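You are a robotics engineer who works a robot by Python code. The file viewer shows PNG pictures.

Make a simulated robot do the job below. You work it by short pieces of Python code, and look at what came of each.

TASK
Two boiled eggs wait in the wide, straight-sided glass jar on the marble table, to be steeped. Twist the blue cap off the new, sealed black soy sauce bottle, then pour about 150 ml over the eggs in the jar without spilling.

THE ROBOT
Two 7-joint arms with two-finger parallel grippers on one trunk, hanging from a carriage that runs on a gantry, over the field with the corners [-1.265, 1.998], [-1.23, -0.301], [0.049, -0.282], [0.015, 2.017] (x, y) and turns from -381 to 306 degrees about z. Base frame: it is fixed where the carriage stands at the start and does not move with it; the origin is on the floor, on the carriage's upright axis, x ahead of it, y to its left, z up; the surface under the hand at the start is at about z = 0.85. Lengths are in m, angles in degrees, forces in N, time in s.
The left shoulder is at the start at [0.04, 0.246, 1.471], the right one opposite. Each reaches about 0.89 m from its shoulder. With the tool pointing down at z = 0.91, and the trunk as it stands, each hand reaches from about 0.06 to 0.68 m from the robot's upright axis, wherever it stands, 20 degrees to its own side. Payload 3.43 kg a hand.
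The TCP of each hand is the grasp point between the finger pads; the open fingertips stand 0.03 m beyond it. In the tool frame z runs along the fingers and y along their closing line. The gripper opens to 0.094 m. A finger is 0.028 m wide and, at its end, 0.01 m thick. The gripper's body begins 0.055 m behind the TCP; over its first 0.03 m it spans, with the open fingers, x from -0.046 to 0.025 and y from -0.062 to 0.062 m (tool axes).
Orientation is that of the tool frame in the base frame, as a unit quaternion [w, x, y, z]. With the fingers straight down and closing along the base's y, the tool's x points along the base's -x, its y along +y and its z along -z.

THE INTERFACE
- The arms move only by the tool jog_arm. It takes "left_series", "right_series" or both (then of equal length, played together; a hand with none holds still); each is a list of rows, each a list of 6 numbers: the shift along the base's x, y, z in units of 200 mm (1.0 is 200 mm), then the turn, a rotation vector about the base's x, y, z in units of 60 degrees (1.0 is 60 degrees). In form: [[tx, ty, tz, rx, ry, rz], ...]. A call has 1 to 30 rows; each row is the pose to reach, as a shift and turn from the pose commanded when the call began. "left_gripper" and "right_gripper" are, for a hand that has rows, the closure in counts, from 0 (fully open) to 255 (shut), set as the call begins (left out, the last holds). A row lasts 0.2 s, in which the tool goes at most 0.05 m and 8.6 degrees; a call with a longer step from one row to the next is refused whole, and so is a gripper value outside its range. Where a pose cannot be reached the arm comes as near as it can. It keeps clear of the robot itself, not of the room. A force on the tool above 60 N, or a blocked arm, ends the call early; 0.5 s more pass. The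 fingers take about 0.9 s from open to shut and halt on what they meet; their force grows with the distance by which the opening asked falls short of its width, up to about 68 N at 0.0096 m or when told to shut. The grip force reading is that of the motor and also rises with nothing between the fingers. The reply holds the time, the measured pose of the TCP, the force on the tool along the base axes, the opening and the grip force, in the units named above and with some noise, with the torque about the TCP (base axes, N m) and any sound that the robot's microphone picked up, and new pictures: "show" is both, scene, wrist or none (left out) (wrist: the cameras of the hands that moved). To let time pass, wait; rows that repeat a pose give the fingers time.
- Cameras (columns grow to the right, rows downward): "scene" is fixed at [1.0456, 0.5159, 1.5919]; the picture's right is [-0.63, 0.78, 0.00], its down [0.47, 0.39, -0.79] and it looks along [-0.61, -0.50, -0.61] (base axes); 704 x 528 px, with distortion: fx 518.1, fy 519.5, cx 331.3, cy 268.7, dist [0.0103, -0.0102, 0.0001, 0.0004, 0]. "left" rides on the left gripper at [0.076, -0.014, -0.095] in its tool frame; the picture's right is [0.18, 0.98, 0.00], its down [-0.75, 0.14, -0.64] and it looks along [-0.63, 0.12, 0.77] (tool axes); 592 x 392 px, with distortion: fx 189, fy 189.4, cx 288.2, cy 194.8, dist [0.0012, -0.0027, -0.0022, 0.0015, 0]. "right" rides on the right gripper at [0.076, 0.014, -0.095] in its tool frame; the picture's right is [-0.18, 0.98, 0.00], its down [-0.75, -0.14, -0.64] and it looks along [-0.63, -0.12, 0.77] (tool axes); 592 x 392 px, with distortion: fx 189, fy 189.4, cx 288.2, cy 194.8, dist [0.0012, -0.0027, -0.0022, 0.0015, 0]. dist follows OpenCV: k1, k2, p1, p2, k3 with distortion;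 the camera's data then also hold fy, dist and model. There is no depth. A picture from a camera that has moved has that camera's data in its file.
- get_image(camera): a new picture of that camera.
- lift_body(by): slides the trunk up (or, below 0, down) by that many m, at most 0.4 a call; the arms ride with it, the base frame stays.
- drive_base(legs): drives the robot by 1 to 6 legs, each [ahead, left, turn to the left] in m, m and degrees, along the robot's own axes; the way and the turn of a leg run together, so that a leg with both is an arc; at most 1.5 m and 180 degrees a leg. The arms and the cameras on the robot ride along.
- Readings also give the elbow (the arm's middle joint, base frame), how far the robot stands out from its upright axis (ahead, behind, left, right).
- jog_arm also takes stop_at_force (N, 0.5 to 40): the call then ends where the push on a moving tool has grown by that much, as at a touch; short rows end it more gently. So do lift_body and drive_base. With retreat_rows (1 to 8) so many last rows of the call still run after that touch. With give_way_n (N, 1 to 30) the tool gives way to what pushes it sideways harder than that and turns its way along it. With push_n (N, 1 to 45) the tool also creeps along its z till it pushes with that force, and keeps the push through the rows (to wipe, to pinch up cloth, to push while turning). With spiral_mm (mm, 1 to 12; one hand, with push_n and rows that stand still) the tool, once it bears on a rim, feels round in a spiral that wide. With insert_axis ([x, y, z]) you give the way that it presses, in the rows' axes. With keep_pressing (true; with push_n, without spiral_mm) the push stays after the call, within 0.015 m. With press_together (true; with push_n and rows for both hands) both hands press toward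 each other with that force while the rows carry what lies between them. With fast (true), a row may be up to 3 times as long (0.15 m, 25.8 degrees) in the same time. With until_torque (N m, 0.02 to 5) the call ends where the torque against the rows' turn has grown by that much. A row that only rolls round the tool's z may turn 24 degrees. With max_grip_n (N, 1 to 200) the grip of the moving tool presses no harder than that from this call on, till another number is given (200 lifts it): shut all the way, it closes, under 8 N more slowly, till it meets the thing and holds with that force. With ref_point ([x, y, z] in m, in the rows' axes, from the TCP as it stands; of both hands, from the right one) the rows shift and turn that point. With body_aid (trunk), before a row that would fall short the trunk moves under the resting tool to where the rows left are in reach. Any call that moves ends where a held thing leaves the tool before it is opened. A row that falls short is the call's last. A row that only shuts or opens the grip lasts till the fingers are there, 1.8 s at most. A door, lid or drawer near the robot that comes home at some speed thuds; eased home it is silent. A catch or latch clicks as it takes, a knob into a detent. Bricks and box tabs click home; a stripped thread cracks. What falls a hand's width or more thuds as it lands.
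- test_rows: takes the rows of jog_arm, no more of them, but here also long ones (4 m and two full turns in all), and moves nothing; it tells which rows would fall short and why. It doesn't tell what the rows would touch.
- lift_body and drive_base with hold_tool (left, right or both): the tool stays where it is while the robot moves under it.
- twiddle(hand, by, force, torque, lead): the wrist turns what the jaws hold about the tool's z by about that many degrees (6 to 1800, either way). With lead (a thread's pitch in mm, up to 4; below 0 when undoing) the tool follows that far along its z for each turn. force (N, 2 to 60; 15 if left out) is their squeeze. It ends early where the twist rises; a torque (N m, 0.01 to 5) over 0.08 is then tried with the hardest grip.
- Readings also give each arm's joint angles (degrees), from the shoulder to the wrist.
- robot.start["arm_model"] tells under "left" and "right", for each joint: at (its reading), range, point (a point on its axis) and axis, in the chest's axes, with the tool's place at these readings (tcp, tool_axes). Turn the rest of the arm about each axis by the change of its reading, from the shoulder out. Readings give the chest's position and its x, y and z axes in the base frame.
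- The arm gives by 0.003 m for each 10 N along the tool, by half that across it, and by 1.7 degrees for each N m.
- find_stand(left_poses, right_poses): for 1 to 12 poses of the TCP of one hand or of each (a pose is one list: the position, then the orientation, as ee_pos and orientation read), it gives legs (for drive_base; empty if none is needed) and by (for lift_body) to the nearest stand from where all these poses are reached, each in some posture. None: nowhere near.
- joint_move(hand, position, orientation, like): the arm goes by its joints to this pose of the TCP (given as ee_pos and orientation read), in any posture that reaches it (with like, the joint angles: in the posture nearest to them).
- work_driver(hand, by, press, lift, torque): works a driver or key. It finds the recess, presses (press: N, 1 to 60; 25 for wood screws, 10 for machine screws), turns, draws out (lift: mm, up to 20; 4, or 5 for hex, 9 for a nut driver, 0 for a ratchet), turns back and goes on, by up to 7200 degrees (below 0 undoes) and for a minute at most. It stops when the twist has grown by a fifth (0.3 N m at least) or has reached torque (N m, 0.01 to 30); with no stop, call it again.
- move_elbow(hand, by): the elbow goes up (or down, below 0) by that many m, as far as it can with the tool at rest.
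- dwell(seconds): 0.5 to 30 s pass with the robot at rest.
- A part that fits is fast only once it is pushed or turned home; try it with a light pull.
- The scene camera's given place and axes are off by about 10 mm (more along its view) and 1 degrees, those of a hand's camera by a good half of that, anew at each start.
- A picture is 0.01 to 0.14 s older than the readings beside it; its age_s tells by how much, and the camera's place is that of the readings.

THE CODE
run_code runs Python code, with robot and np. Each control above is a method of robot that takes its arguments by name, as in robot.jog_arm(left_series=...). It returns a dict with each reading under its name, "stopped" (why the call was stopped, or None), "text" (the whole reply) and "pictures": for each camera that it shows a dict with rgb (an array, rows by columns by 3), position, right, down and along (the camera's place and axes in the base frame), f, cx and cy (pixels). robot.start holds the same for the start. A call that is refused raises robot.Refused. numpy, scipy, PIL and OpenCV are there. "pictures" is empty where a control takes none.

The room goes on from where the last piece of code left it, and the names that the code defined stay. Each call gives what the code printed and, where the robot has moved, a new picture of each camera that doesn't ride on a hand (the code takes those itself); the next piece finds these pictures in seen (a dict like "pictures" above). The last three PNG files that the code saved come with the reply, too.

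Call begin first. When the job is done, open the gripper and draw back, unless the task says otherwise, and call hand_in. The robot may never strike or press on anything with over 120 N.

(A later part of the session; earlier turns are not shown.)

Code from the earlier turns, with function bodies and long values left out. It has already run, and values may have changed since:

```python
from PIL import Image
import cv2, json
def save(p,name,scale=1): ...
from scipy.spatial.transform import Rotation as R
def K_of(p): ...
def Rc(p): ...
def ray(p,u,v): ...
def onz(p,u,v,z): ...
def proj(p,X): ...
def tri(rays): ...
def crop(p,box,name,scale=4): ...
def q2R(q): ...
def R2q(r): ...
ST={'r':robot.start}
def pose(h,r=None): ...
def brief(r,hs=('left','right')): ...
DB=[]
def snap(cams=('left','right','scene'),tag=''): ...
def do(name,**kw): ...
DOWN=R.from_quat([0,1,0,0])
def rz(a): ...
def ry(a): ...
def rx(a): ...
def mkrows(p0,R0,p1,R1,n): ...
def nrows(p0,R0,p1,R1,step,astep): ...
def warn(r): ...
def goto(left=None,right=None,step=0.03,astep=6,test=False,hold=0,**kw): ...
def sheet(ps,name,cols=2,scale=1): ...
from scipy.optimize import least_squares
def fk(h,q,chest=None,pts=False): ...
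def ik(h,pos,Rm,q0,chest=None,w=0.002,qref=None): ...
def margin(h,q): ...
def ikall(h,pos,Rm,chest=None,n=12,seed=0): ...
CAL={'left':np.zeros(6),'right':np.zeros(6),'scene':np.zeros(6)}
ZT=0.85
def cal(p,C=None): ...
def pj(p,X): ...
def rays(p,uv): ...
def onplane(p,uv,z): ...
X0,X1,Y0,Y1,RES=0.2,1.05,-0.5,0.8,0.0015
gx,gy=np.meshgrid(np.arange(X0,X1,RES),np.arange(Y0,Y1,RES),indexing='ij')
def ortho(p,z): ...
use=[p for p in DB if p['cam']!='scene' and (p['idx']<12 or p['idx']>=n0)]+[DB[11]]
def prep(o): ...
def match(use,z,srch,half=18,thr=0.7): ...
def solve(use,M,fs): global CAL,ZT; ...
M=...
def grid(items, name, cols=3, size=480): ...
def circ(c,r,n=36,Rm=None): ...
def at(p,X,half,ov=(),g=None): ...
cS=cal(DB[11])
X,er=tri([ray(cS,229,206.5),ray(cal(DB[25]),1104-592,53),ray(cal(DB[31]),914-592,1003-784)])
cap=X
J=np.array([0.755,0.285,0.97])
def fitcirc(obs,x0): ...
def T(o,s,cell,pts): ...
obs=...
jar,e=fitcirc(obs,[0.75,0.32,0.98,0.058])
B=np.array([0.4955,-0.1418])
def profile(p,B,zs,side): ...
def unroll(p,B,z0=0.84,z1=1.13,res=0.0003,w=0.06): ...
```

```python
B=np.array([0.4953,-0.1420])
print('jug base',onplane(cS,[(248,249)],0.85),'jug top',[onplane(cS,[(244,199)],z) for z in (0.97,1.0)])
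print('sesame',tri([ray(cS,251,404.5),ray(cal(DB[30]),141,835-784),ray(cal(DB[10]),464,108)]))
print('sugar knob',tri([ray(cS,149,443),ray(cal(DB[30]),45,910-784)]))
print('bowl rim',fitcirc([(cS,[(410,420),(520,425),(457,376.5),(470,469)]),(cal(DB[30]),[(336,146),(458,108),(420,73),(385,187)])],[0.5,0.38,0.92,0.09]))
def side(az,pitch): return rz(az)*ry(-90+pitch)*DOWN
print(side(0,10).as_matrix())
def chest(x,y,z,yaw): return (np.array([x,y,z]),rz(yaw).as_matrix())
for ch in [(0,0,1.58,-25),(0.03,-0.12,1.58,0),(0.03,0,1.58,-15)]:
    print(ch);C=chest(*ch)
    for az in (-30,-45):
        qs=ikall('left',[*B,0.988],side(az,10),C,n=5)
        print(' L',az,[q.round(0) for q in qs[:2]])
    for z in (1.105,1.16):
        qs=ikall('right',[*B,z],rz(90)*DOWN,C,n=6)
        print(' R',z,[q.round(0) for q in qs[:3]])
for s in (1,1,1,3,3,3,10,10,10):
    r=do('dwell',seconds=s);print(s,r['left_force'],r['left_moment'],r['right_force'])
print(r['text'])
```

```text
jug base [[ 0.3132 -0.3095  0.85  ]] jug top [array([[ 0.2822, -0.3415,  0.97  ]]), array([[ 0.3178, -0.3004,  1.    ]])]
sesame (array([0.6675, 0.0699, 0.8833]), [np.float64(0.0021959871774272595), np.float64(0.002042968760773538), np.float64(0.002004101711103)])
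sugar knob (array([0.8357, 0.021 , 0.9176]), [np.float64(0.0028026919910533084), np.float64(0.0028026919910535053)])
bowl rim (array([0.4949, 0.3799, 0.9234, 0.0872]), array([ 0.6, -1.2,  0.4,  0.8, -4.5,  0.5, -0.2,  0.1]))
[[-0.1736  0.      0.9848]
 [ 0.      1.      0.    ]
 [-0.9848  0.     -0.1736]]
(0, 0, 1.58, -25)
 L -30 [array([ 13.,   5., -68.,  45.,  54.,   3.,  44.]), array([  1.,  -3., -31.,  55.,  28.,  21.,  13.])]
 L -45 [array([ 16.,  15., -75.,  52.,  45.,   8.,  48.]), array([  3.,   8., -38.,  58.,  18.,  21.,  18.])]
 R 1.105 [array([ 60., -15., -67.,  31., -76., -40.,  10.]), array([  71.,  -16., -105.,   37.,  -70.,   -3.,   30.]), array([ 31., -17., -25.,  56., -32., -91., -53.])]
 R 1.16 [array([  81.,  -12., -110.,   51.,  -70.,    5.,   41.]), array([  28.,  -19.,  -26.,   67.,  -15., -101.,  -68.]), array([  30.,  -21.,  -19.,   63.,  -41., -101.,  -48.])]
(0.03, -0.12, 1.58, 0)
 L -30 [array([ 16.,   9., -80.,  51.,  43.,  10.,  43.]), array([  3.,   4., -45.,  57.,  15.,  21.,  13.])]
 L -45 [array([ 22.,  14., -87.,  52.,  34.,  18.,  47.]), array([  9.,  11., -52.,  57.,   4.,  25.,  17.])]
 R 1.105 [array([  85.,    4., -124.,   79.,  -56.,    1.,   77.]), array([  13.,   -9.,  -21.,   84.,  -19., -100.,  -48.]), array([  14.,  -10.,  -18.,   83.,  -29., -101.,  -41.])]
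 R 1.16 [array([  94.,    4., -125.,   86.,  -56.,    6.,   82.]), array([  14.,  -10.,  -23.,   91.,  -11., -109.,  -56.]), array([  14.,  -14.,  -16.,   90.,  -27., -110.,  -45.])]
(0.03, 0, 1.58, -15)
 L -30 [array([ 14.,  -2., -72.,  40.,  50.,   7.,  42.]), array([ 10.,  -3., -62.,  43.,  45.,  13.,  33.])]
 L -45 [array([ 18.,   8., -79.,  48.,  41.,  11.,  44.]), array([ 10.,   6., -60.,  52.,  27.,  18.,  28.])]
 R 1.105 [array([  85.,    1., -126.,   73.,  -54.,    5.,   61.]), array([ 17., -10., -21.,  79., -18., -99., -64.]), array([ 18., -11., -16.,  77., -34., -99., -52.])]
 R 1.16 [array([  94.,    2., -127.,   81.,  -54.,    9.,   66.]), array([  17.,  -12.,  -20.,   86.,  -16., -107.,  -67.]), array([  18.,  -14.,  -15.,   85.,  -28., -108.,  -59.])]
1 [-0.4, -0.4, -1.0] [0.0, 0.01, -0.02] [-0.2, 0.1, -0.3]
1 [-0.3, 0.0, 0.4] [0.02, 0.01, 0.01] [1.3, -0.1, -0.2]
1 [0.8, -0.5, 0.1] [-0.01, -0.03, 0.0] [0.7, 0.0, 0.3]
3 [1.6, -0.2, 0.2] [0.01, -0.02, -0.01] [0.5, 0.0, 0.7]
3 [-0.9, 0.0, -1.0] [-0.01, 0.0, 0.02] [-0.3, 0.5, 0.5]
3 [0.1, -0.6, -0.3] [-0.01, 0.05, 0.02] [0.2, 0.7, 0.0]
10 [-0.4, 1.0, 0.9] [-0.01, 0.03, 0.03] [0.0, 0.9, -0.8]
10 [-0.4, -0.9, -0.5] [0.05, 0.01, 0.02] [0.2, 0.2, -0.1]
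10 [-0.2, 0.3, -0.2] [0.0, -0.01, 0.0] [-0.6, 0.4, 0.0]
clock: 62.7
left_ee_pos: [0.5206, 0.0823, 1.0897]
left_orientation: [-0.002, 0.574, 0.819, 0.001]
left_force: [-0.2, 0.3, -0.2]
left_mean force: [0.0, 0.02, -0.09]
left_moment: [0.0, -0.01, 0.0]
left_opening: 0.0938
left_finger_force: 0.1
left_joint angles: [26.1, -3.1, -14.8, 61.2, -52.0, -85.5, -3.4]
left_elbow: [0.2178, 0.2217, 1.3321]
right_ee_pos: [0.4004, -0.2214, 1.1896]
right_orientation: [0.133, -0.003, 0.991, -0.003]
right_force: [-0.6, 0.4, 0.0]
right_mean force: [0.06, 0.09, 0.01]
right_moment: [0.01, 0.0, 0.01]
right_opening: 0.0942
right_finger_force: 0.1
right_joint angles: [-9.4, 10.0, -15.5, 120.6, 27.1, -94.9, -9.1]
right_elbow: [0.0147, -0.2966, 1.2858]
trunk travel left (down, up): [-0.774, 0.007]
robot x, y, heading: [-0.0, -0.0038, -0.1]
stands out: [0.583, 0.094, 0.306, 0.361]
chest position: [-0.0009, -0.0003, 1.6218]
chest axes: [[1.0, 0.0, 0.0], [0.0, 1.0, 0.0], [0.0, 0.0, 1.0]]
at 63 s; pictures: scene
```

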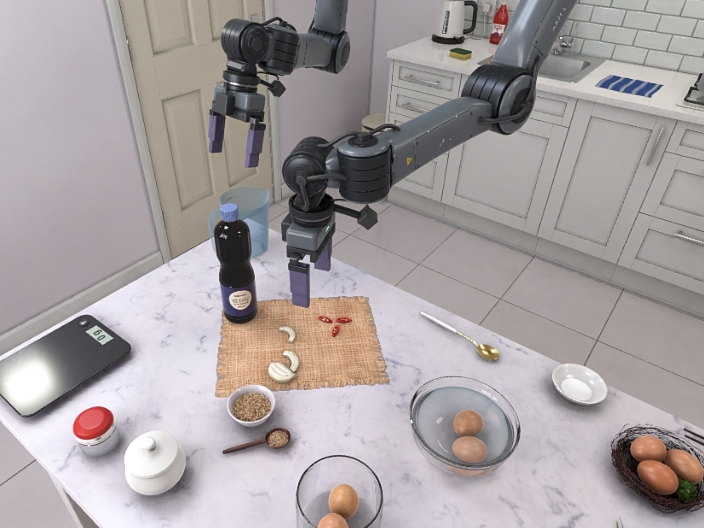

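```python
for s in (2,2,2,5,5,5):
    r=do('dwell',seconds=s);print(s,r['left_mean force'],r['right_mean force'])
GL=side(-40,10)
r=goto(left=([0.44,0.10,1.08],GL),test=True)
r=goto(left=([0.44,0.10,1.08],GL));brief(r)
o=snap()
save(o['left'],'left.png',2)
```

```text
2 [0.13, 0.15, 0.2] [0.05, 0.06, 0.18]
2 [-0.03, 0.12, -0.13] [0.3, -0.06, 0.03]
2 [0.12, -0.05, 0.13] [-0.01, -0.03, 0.09]
5 [-0.11, -0.05, -0.06] [0.13, -0.01, -0.03]
5 [0.06, -0.04, 0.09] [0.16, -0.01, 0.05]
5 [-0.02, -0.08, 0.0] [-0.13, 0.05, 0.04]
every row is in reach
t 87.1 stopped None
  left [0.4392, 0.0975, 1.0797] [0.604, 0.263, 0.719, -0.221] F [0.2, -0.1, -0.2] M [0.02, 0.01, 0.0] op 0.0938 0.1 J [-12.5, 1.6, 2.1, 77.9, -42.2, 9.8, -14.9] elb [-0.0041, 0.257, 1.2843]
  right [0.4002, -0.2205, 1.1901] [0.132, -0.003, 0.991, -0.003] F [-0.4, -0.5, 0.0] M [-0.02, 0.01, 0.0] op 0.0942 0.1 J [-9.4, 10.0, -15.5, 120.5, 27.1, -94.8, -9.1] elb [0.0147, -0.2966, 1.2858]
at 87 s; pictures: scene, left.png
```

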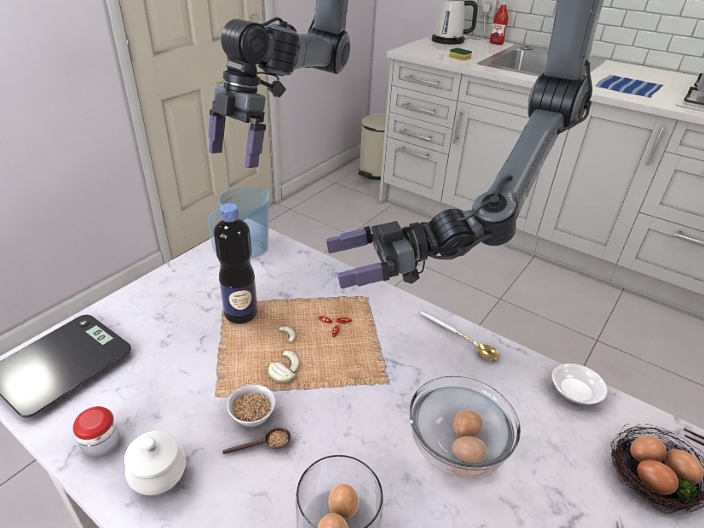

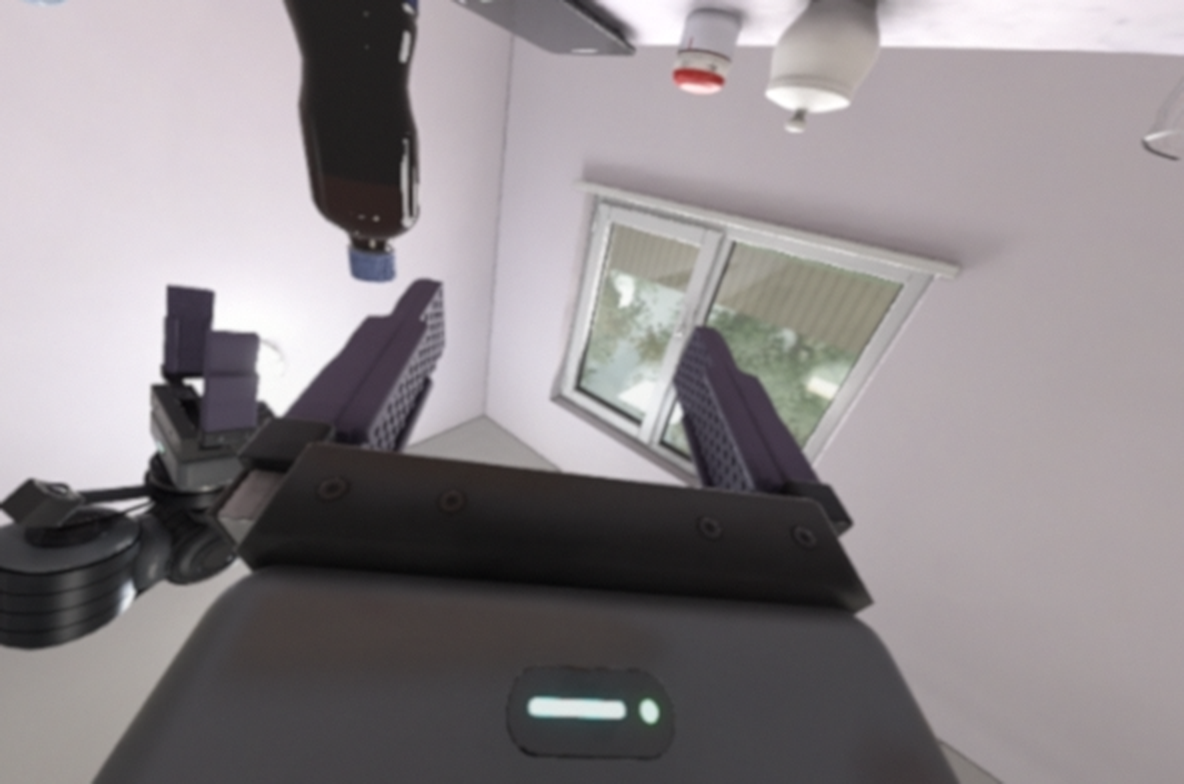

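```python
iA=len(DB)-3
r=do('drive_base',legs=[[0.03,-0.12,0]]);brief(r);print(r['robot x, y, heading'],r['chest position'])
r=do('lift_body',by=-0.04);brief(r)
o=snap();iB=o['left']['idx']
r=goto(left=([0.41,-0.07,1.09],side(-40,22)));brief(r)
o=snap();iC=o['left']['idx']
save(o['left'],'left.png',2)
sheet([{'rgb':unroll(cal(DB[i]),B)} for i in (iA,iB,iC)],'s.png',3)
```

```text
t 88.6 stopped None
  left [0.4692, -0.0202, 1.0801] [0.604, 0.262, 0.719, -0.22] F [0.5, -0.3, -0.6] M [-0.02, -0.04, 0.0] op 0.0938 0.1 J [-12.5, 1.7, 2.0, 78.0, -42.2, 9.7, -14.8] elb [0.0288, 0.1373, 1.2831]
  right [0.4312, -0.338, 1.1896] [0.132, -0.004, 0.991, -0.003] F [0.3, 0.3, 0.4] M [-0.05, -0.02, -0.02] op 0.0942 0.1 J [-9.4, 10.0, -15.5, 120.5, 27.1, -94.8, -9.1] elb [0.0433, -0.4151, 1.2859]
[0.0293, -0.115, -0.1] [0.0292, -0.1183, 1.6208]
t 89.7 stopped None
  left [0.469, -0.0206, 1.04] [0.605, 0.262, 0.719, -0.22] F [-0.4, -0.4, -0.1] M [0.0, 0.05, 0.04] op 0.0938 0.1 J [-12.3, 1.8, 1.9, 77.5, -42.0, 10.0, -14.9] elb [0.0264, 0.1382, 1.2431]
  right [0.4315, -0.3386, 1.1486] [0.132, -0.004, 0.991, -0.003] F [-0.3, -0.7, -0.1] M [-0.04, 0.04, 0.0] op 0.0942 0.0 J [-9.5, 9.8, -15.3, 120.3, 26.8, -94.4, -9.1] elb [0.0442, -0.415, 1.2501]
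t 91.0 stopped None
  left [0.4109, -0.0688, 1.0897] [0.522, 0.284, 0.781, -0.192] F [-1.1, -0.8, 0.0] M [0.0, 0.0, 0.04] op 0.0938 0.0 J [-26.7, -4.0, -2.7, 103.5, -35.1, -14.8, -12.2] elb [-0.056, 0.1006, 1.265]
  right [0.4315, -0.3387, 1.1487] [0.132, -0.004, 0.991, -0.003] F [0.2, -0.2, 0.3] M [-0.02, -0.02, 0.03] op 0.0942 0.0 J [-9.5, 9.8, -15.3, 120.3, 26.8, -94.5, -9.1] elb [0.0442, -0.415, 1.2501]
at 91 s; pictures: scene, left.png, s.png
```

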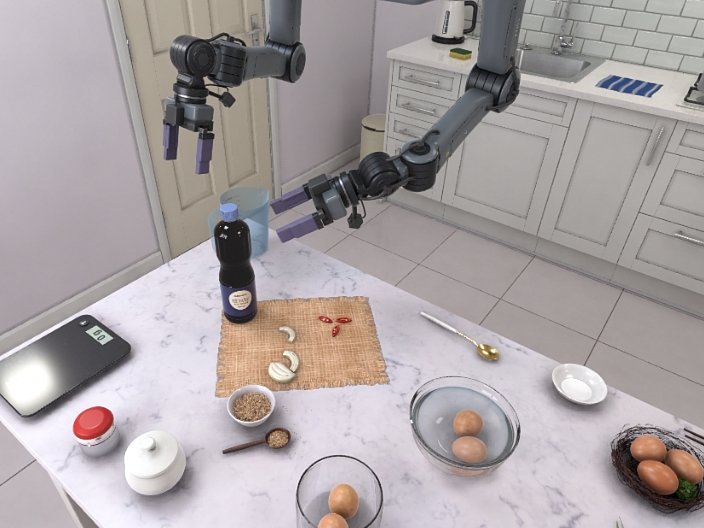

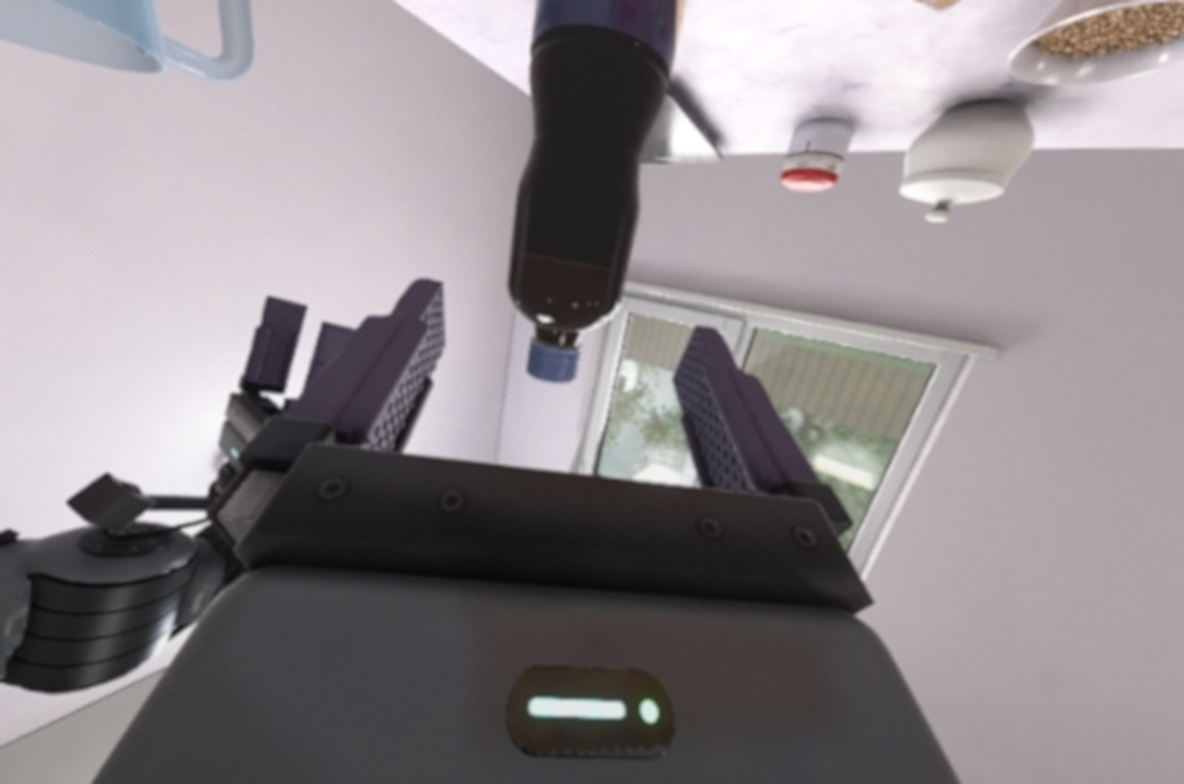

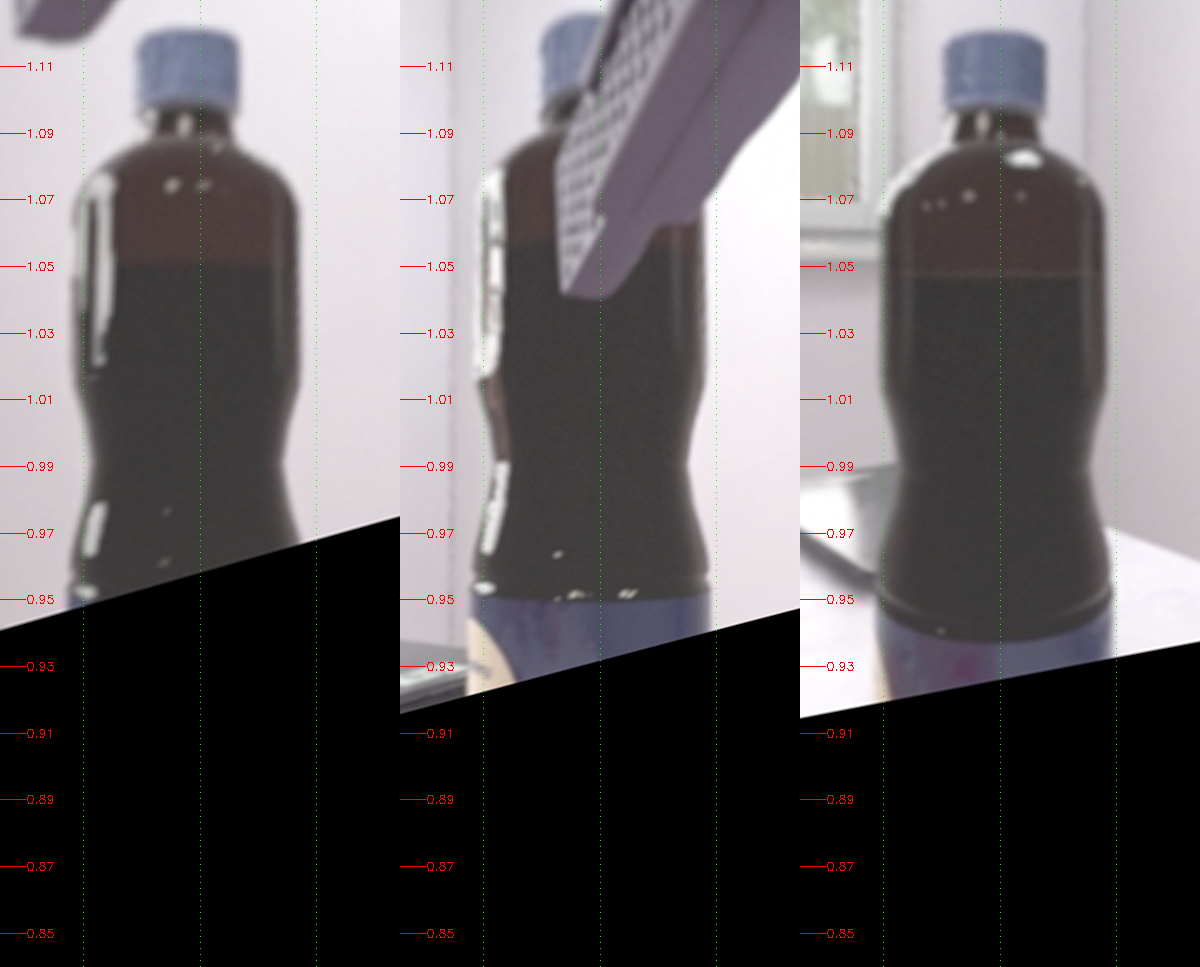

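```python
zt=GL.apply([0,0,1]);yt=GL.apply([0,1,0])
G=np.r_[B,0.990]+yt*0.0012
r=goto(left=(G-zt*0.10,GL),hold=2);brief(r,['left'])
r=goto(left=(G-zt*0.07,GL),hold=2);brief(r,['left'])
o=snap();pl=cal(o['left'])
def fingers(h,op=None,ps=None):
    p,Rm=ps or pose(h);op=op or ST['r'][h+'_opening'];pts=[]
    for s in(-1,1):
        for x in np.linspace(-.014,.014,8): pts.append([x,s*op/2,0.03])
        for z in np.linspace(-.02,.03,11): pts+=[[0.014,s*op/2,z],[-0.014,s*op/2,z]]
    return p+Rm.apply(np.array(pts))
grid([(pl,290,196,150,[fingers('left'),circ([*B,0.99],0.028),circ([*B,1.0475],0.0335),circ([*B,0.955],0.0355)],0.7)],'s.png',1,1200)
```

```text
t 92.2 stopped None
  left [0.4186, -0.0779, 1.0065] [0.606, 0.263, 0.718, -0.219] F [-0.5, -0.3, -0.2] M [0.04, -0.03, 0.0] op 0.0938 0.1 J [-16.4, -2.4, -2.8, 73.6, -38.3, 14.5, -22.6] elb [0.0032, 0.1126, 1.2477]
t 93.1 stopped None
  left [0.444, -0.0974, 1.0017] [0.605, 0.263, 0.719, -0.219] F [0.1, 0.5, 0.0] M [-0.01, -0.05, -0.03] op 0.0938 0.1 J [-11.7, -3.8, -4.1, 68.4, -36.5, 14.4, -23.3] elb [0.0284, 0.1003, 1.2456]
at 93 s; pictures: scene, s.png
```

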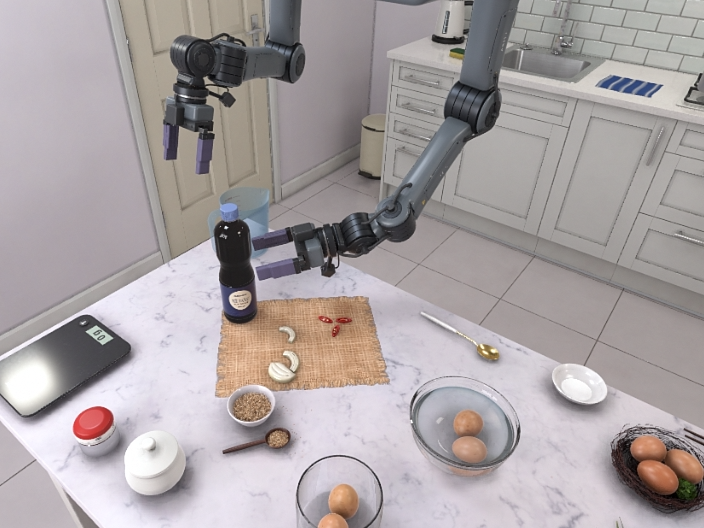

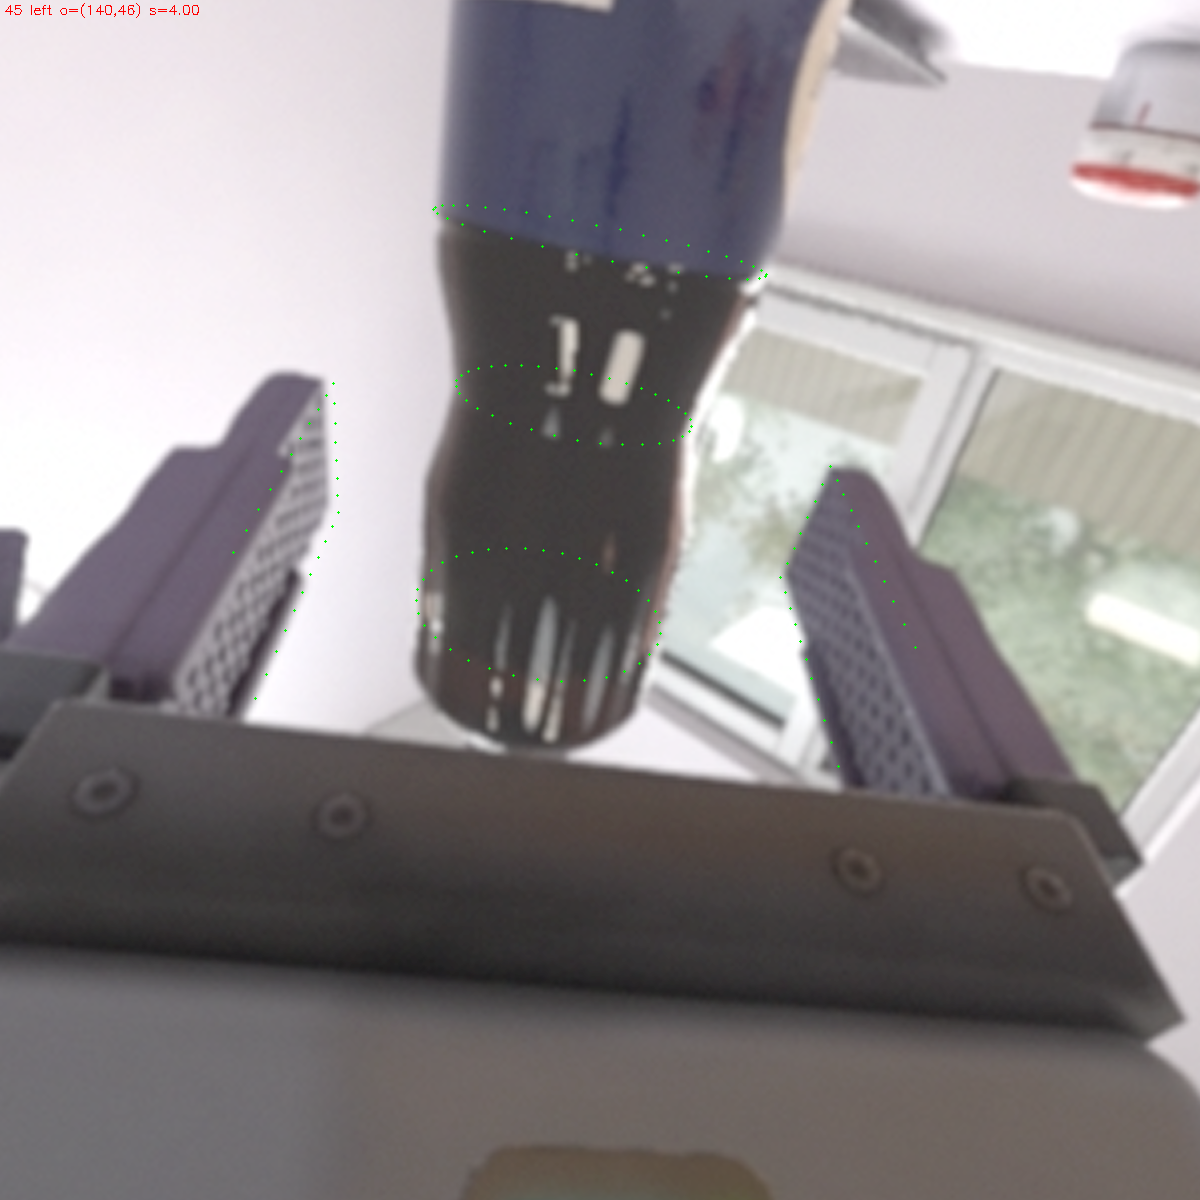

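```python
r=goto(left=(G,GL),step=0.015,hold=2,stop_at_force=6);brief(r,['left'])
r=goto(left=(G,GL),hold=2);brief(r,['left']);print(G)
r=do('dwell',seconds=15);print('empty',r['left_mean force'])
o=snap();pl=cal(o['left'])
grid([(pl,290,196,196,[fingers('left'),circ([*B,0.99],0.028),circ([*B,0.955],0.0355)],0.7),at(cal(o['scene']),[*B,1.0],80)],'s.png',2,800)
```

```text
t 96.4 stopped None
  left [0.4974, -0.1405, 0.9909] [0.605, 0.258, 0.72, -0.221] F [0.1, 0.4, -0.2] M [0.0, -0.04, 0.0] op 0.0938 0.1 J [-0.6, -7.4, -6.7, 54.1, -32.3, 16.7, -24.8] elb [0.0967, 0.079, 1.243]
t 97.1 stopped None
  left [0.4965, -0.1407, 0.9906] [0.601, 0.263, 0.721, -0.222] F [-0.5, -0.2, 0.7] M [0.01, 0.02, 0.0] op 0.0938 0.1 J [-0.8, -7.2, -6.8, 54.5, -32.5, 16.0, -24.7] elb [0.097, 0.0783, 1.2442]
[ 0.4961 -0.1411  0.99  ]
empty [0.0, 0.02, 0.0]
at 112 s; pictures: scene, s.png
```

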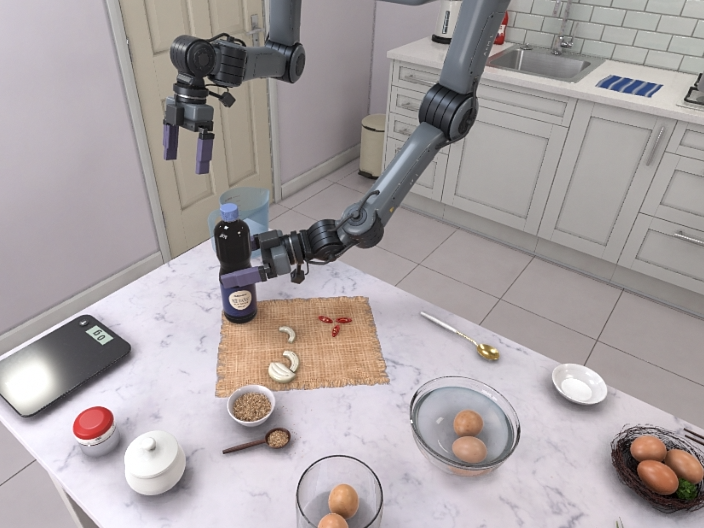

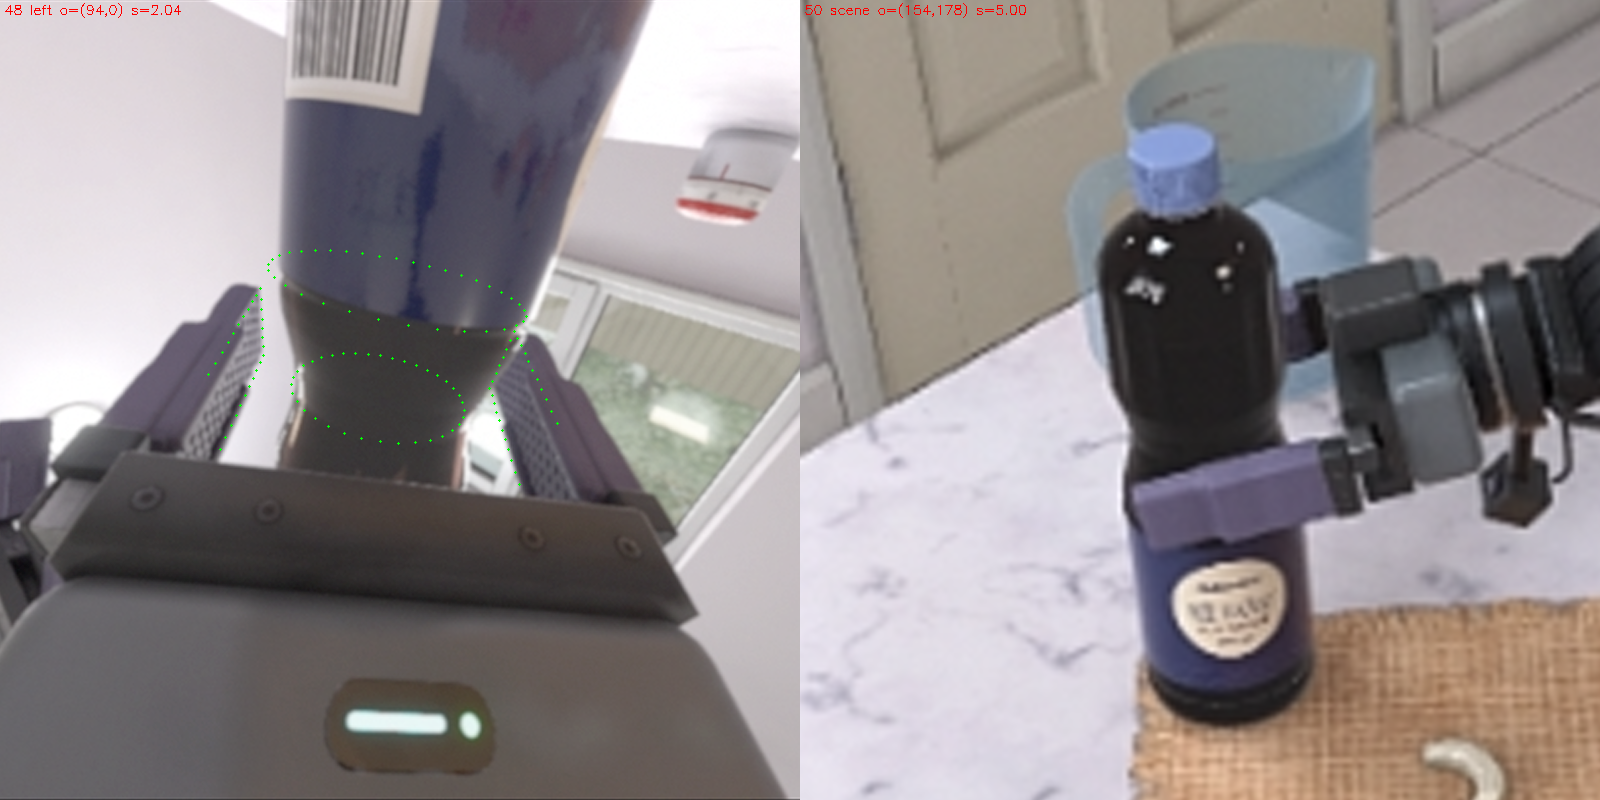

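```python
Z=[0,0,0,0,0,0]
r=do('jog_arm',left_series=[Z]*10,left_gripper=255,max_grip_n=45);brief(r,['left']);warn(r);print(r.get('left_mean force'))
r=do('dwell',seconds=2);brief(r,['left']);print(r['left_mean force'])
GRASP=pose('left')
o=snap();pl=cal(o['left'])
grid([(pl,290,196,196,[fingers('left'),circ([*B,0.99],0.028),circ([*B,0.955],0.0355)],0.7),at(cal(o['scene']),[*B,1.0],80)],'s.png',2,800)
```

```text
t 115.5 stopped None
  left [0.4965, -0.1407, 0.9906] [0.603, 0.264, 0.72, -0.219] F [1.6, 1.1, 0.2] M [-0.02, -0.01, -0.02] op 0.0653 38.0 J [-0.7, -7.1, -7.0, 54.4, -32.3, 16.2, -25.0] elb [0.097, 0.0783, 1.2442]
[0.01, -0.03, 0.27]
t 117.5 stopped None
  left [0.4965, -0.1407, 0.9906] [0.603, 0.264, 0.72, -0.219] F [0.4, -0.7, 1.5] M [-0.02, -0.03, -0.05] op 0.0653 37.9 J [-0.7, -7.1, -7.0, 54.4, -32.3, 16.2, -25.0] elb [0.097, 0.0783, 1.2442]
[0.09, 0.02, 0.22]
at 118 s; pictures: scene, s.png
```

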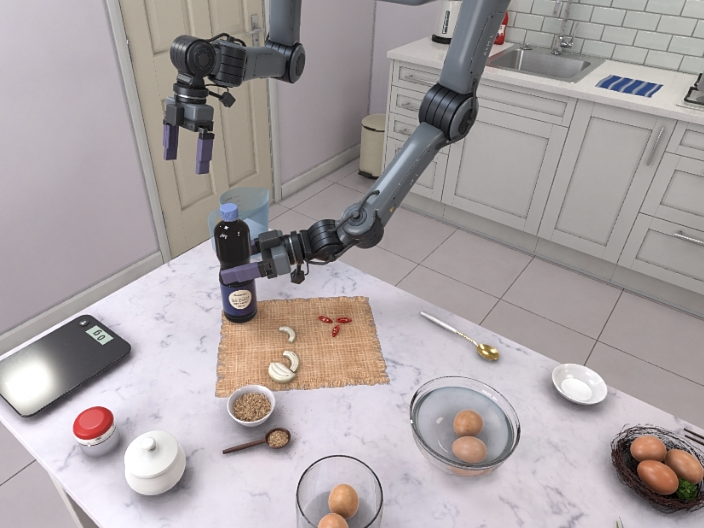

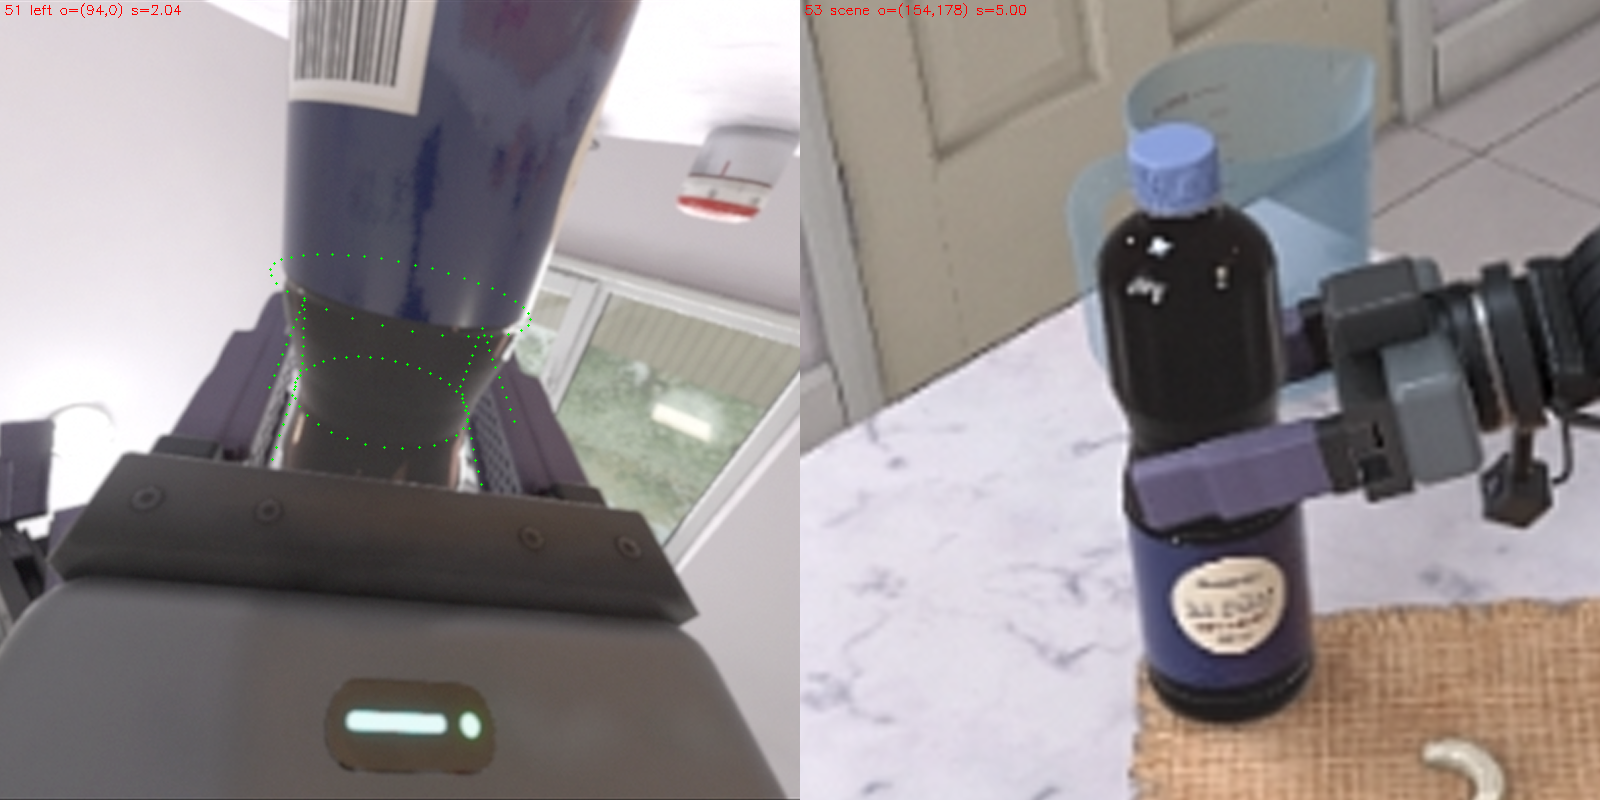

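```python
Z0=0.851
PROF=np.array([(0.851,0.030),(0.857,0.0352),(0.957,0.0352),(0.965,0.0338),(0.975,0.0307),(0.983,0.0288),(0.990,0.0281),(0.998,0.0292),(1.007,0.0319),(1.015,0.0335),(1.064,0.0335),(1.070,0.0325),(1.076,0.029),(1.082,0.023),(1.087,0.0145),(1.090,0.013),(1.117,0.013)])
def rad(z): return np.interp(z,PROF[:,0],PROF[:,1])
def interior(wall=0.001,rm=0.011):
    g=np.arange(-0.036,0.036,0.0005)+0.00025;zs=np.arange(0.854,1.117,0.0005)+0.00025
    Xg,Zg=np.meshgrid(g,zs);ri=np.where(Zg>1.089,rm,rad(Zg)-wall)
    w=2*np.sqrt(np.clip(ri**2-Xg**2,0,None))*0.0005**2*1e6
    return Xg,Zg,w
def held(th,wall=0.001,rm=0.011,head=0):
    Xg,Zg,w=interior(wall,rm);t=np.radians(th)
    h=(Zg-1.117)*np.cos(t)-(Xg-rm)*np.sin(t)
    return w[h<head].sum()
def vol_to(z,wall=0.001):
    Xg,Zg,w=interior(wall);return w[Zg<z].sum()
for wall in (0.0005,0.001,0.0025):
    V0=vol_to(1.0475,wall);print(wall,'V0',round(V0),'cap',round(vol_to(2,wall)),[(th,round(V0-held(th,wall))) for th in range(68,90,2)])
PSI=55.;SIG=30.
JC=jar[:3].copy();dP=np.array([np.cos(np.radians(PSI)),np.sin(np.radians(PSI)),0]);axP=np.array([-dP[1],dP[0],0])
gp,gR=GRASP;HM=1.117-gp[2]
def Rt(th): return R.from_rotvec(axP*np.radians(th))
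def Rpour(th): return Rt(th)*rz(PSI-90+SIG+40)*gR
def lipoff(th): return Rt(th).apply(np.array([0,0,HM])+0.012*dP)
zs=np.arange(0.851,1.1171,0.003);SURF=np.vstack([circ([0,0,z-gp[2]],rad(z),48) for z in zs])
def clear(tcp,th):
    S_=tcp+Rt(th).apply(SURF)
    def cyl(c,r,top):
        dr=np.clip(np.linalg.norm(S_[:,:2]-c,axis=1)-r,0,None);dz=np.clip(S_[:,2]-top,0,None);return np.hypot(dr,dz).min()
    return np.round([cyl(JC[:2],0.059,JC[2]),cyl([0.6675,0.07],0.043,0.887),S_[:,2].min()-0.85],3)
def tcp_of(th):
    back=np.interp(th,[0,30,50,65,90],[0.14,0.07,0.035,0.02,0.02]);lz=np.interp(th,[0,30,50,65,72,78,85,90],[1.18,1.15,1.085,1.025,0.998,0.987,0.982,0.98])
    lip=np.r_[JC[:2]-back*dP[:2],lz];return lip-lipoff(th)
for th in (0,15,30,40,50,58,65,72,75,78,82,85): print(th,tcp_of(th),clear(tcp_of(th),th))
for zc in (1.58,1.52,1.47):
    C=chest(0.0292,-0.118,zc,0);q=np.array(ST['r']['left_joint angles']);print(zc)
    for th in (0,30,50,65,75,85):
        q,e=ik('left',tcp_of(th),Rpour(th),q,C,w=0.02);print('  ',th,q.round(0),round(e,1))
```

```text
0.0005 V0 671 cap 794 [(68, -71), (70, -60), (72, -47), (74, -32), (76, -10), (78, 22), (80, 69), (82, 134), (84, 208), (86, 287), (88, 366)]
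0.001 V0 651 cap 770 [(68, -69), (70, -59), (72, -46), (74, -32), (76, -11), (78, 20), (80, 65), (82, 128), (84, 201), (86, 278), (88, 356)]
0.0025 V0 593 cap 701 [(68, -65), (70, -55), (72, -44), (74, -31), (76, -14), (78, 13), (80, 53), (82, 111), (84, 180), (86, 254), (88, 328)]
0 [0.6411 0.1825 1.0536] [0.058 0.05  0.064]
15 [0.6427 0.1847 1.046 ] [0.078 0.036 0.053]
30 [0.6459 0.1894 1.0465] [0.089 0.039 0.061]
40 [0.6463 0.1899 1.0284] [0.086 0.03  0.052]
50 [0.6483 0.1927 1.0129] [0.071 0.028 0.05 ]
58 [0.6477 0.1919 0.9962] [0.054 0.026 0.046]
65 [0.6482 0.1926 0.9825] [0.035 0.027 0.044]
72 [0.6457 0.1891 0.9704] [0.017 0.031 0.046]
75 [0.645  0.1881 0.9714] [0.015 0.037 0.053]
78 [0.6445 0.1873 0.9725] [0.013 0.043 0.06 ]
82 [0.6441 0.1867 0.9784] [0.014 0.054 0.075]
85 [0.644  0.1866 0.9829] [0.014 0.063 0.086]
1.58
   0 [  7.   0.  17.  61. -21.  10. -10.] 0.0
   30 [ 11.   1.  24.  63. -33. -11.  15.] 0.0
   50 [ 19.   5.  29.  47. -42. -16.  27.] 0.0
   65 [ 33.  11.  45.  13. -45. -21.  14.] 0.1
   75 [ 38.   9.  84.   9. -24. -47. -19.] 0.1
   85 [ 40.  10.  88.   8. -17. -54. -17.] 0.0
1.52
   0 [  3.  -2.  17.  77. -22.  -1.  -7.] 0.0
   30 [  8.  -1.  25.  77. -35. -21.  20.] 0.0
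   50 [ 15.   2.  31.  64. -46. -26.  35.] 0.0
   65 [ 22.   5.  35.  48. -52. -27.  42.] 0.0
   75 [ 26.   8.  37.  37. -56. -28.  46.] 0.0
   85 [ 31.  11.  40.  30. -61. -32.  52.] 0.0
1.47
   0 [  2.  -3.  18.  87. -22.  -9.  -4.] 0.0
   30 [  8.  -2.  26.  86. -37. -28.  24.] 0.0
   50 [ 14.  -0.  32.  75. -49. -33.  41.] 0.0
   65 [ 20.   3.  36.  61. -57. -35.  50.] 0.0
   75 [ 23.   5.  39.  53. -62. -36.  56.] 0.0
   85 [ 27.   7.  42.  47. -68. -39.  65.] 0.0
at 118 s; pictures: none, as the robot has not moved
```

```python
r=goto(right=([0.56,-0.37,1.23],ry(-45)*DOWN));brief(r,['right'])
r=goto(left=(gp+[0,0,0.06],gR),step=0.008,hold=2);brief(r,['left'])
r=do('dwell',seconds=20);W0=r['left_mean force'];print(W0);brief(r,['left'])
o=snap();pl=cal(o['left']);REFL=o['left']
def botmodel():
    p,Rm=pose('left');D=Rm*gR.inv();c0=np.r_[BH,0]-[gp[0],gp[1],0]
    return [circ(p+D.apply(c0+[0,0,z-gp[2]]),r_,24,D) for z,r_ in [(0.857,0.0352),(0.955,0.0352),(1.064,0.0335),(1.118,0.016)]]
BH=gp[:2].copy()
grid([(pl,290,196,196,botmodel(),0.7),at(cal(o['scene']),[*B,1.05],90,botmodel())],'s.png',2,800)
```

```text
t 119.2 stopped None
  right [0.561, -0.3698, 1.2297] [0.38, -0.001, 0.925, 0.002] F [0.1, -0.3, -0.9] M [0.01, -0.02, -0.03] op 0.0942 0.1 J [-1.6, -11.9, 5.1, 117.3, 12.0, -69.7, -23.3] elb [0.0915, -0.2983, 1.2472]
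t 121.5 stopped None
  left [0.4937, -0.141, 1.0509] [0.602, 0.264, 0.721, -0.219] F [0.1, 0.5, -8.1] M [0.01, 0.01, 0.02] op 0.0653 38.3 J [-8.5, -8.4, -6.3, 73.9, -32.2, 4.6, -20.8] elb [0.0509, 0.0751, 1.2486]
[-0.03, -0.03, -7.88]
t 141.5 stopped None
  left [0.4937, -0.141, 1.0508] [0.602, 0.264, 0.721, -0.219] F [-0.2, 0.1, -8.2] M [0.03, 0.01, 0.01] op 0.0653 37.4 J [-8.5, -8.4, -6.3, 73.8, -32.2, 4.6, -20.8] elb [0.0509, 0.0751, 1.2486]
at 141 s; pictures: scene, s.png
```

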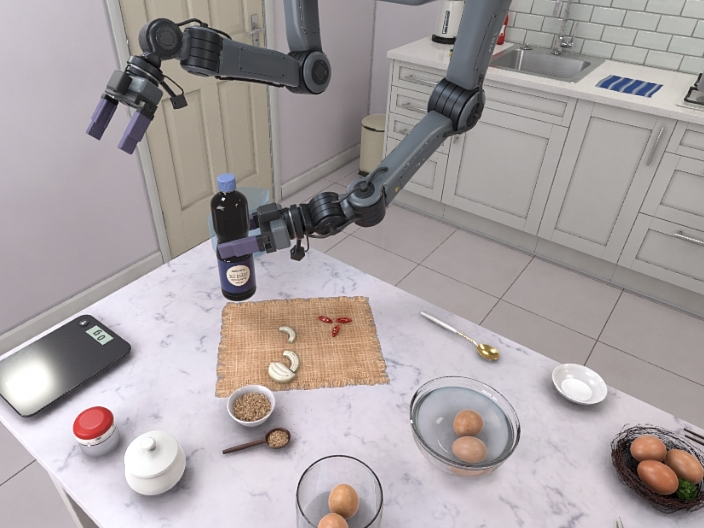

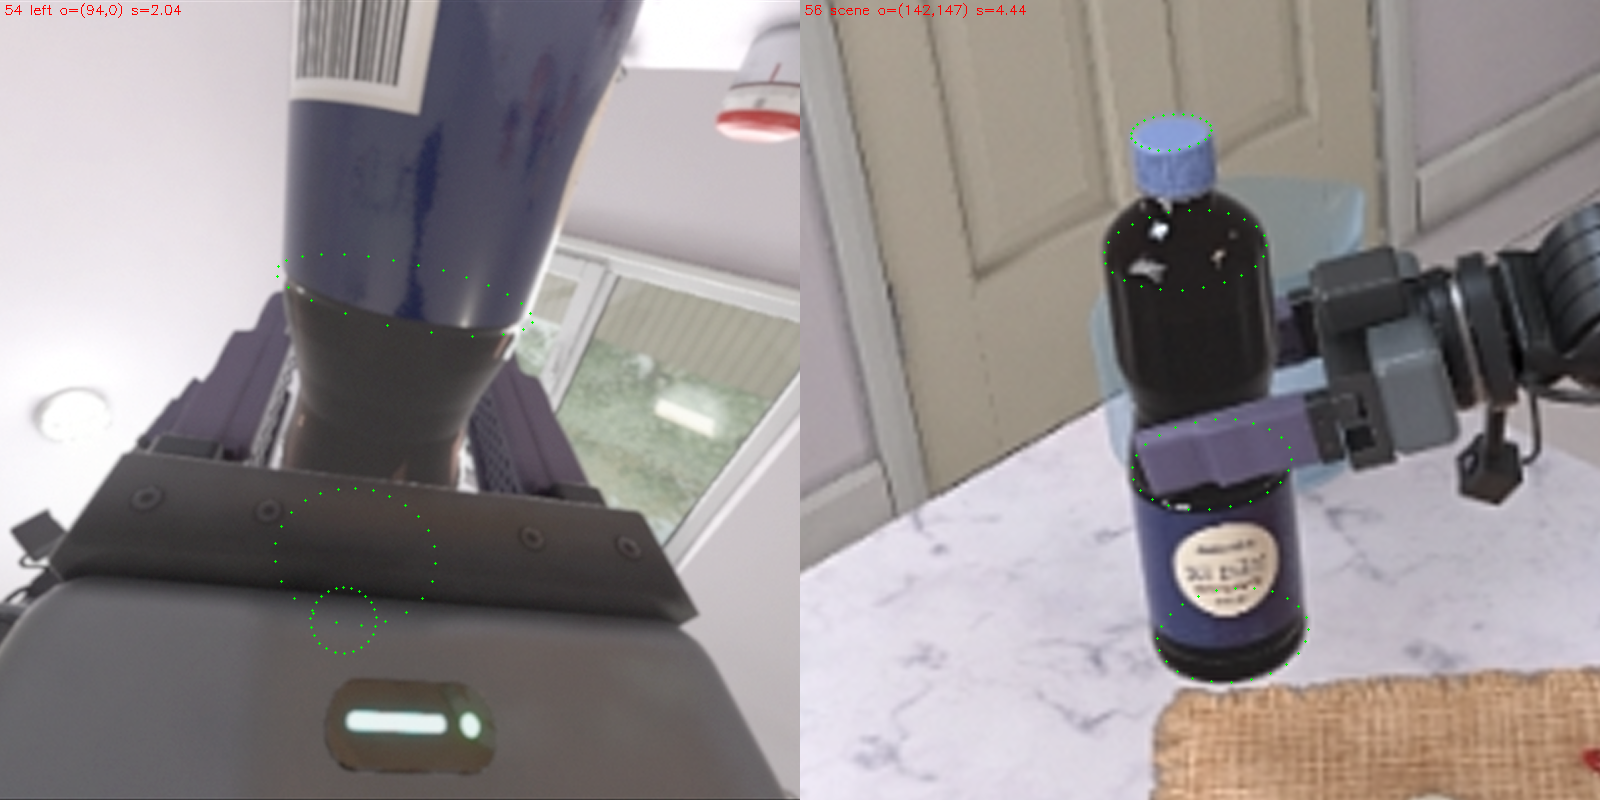

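```python
r=goto(left=(gp+[0,0,0.085],gR),step=0.01)
r=do('lift_body',by=-0.10,hold_tool='left');brief(r);warn(r)
r=goto(left=(tcp_of(0)+[0,0,0.02],Rpour(0)),step=0.02);brief(r,['left'])
r=goto(left=(tcp_of(0),Rpour(0)),step=0.01,hold=2);brief(r,['left'])
def pourrows(th0,ths):
    p0,R0=tcp_of(th0),Rpour(th0)
    return [list(map(float,np.r_[(tcp_of(t)-p0)/0.2,(Rpour(t)*R0.inv()).as_rotvec(degrees=True)/60])) for t in ths]
print(robot.test_rows(left_series=pourrows(0,np.arange(3,88,3)))['text'])
r=do('jog_arm',left_series=pourrows(0,list(np.arange(3,61,3))+[60]*2));warn(r);brief(r,['left']);print(tcp_of(60),R2q(Rpour(60)))
o=snap();pl=cal(o['left'])
grid([(pl,290,196,196,botmodel(),0.7),at(cal(o['scene']),pose('left')[0],110,botmodel()+[circ(JC,jar[3])])],'s.png',2,800)
```

```text
t 143.7 stopped None
  left [0.4983, -0.1423, 1.0758] [0.602, 0.265, 0.72, -0.219] F [-0.6, -0.2, -8.5] M [-0.01, 0.03, 0.02] op 0.0653 37.5 J [-12.5, -10.8, -5.4, 87.7, -33.3, -5.6, -17.9] elb [0.0298, 0.0613, 1.2097]
  right [0.5597, -0.3705, 1.1891] [0.38, -0.001, 0.925, 0.002] F [0.1, -0.1, 0.0] M [-0.03, 0.0, 0.01] op 0.0942 0.1 J [-1.9, -11.2, 5.1, 117.2, 10.5, -69.4, -21.5] elb [0.0921, -0.3023, 1.212]
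  !! left hand out of reach, approached as far as the arm can: row 1
t 148.5 stopped None
  left [0.6409, 0.1854, 1.074] [0.642, 0.035, 0.765, -0.027] F [-0.5, -0.5, -7.9] M [0.0, 0.03, -0.03] op 0.0653 38.1 J [3.1, -1.5, 17.9, 76.5, -21.9, -0.7, -6.6] elb [0.1173, 0.1282, 1.2082]
t 149.5 stopped None
  left [0.6392, 0.1811, 1.0532] [0.642, 0.034, 0.766, -0.026] F [-0.6, -0.6, -7.8] M [0.01, 0.01, -0.01] op 0.0653 37.3 J [4.2, -1.2, 17.3, 71.5, -21.4, 3.0, -7.9] elb [0.1258, 0.1282, 1.2055]
every row is in reach
t 154.3 stopped None
  left [0.6473, 0.1897, 0.9912] [0.35, -0.242, 0.837, -0.345] F [-0.4, -0.3, -8.6] M [0.23, -0.14, -0.03] op 0.0654 38.2 J [20.2, 5.3, 31.2, 48.5, -47.8, -23.1, 37.3] elb [0.2102, 0.1693, 1.235]
[0.6477 0.1919 0.9922] [0.3498831658900388, -0.23990642921646194, 0.8361059136938863, -0.34778380717549534]
at 154 s; pictures: scene, s.png
```

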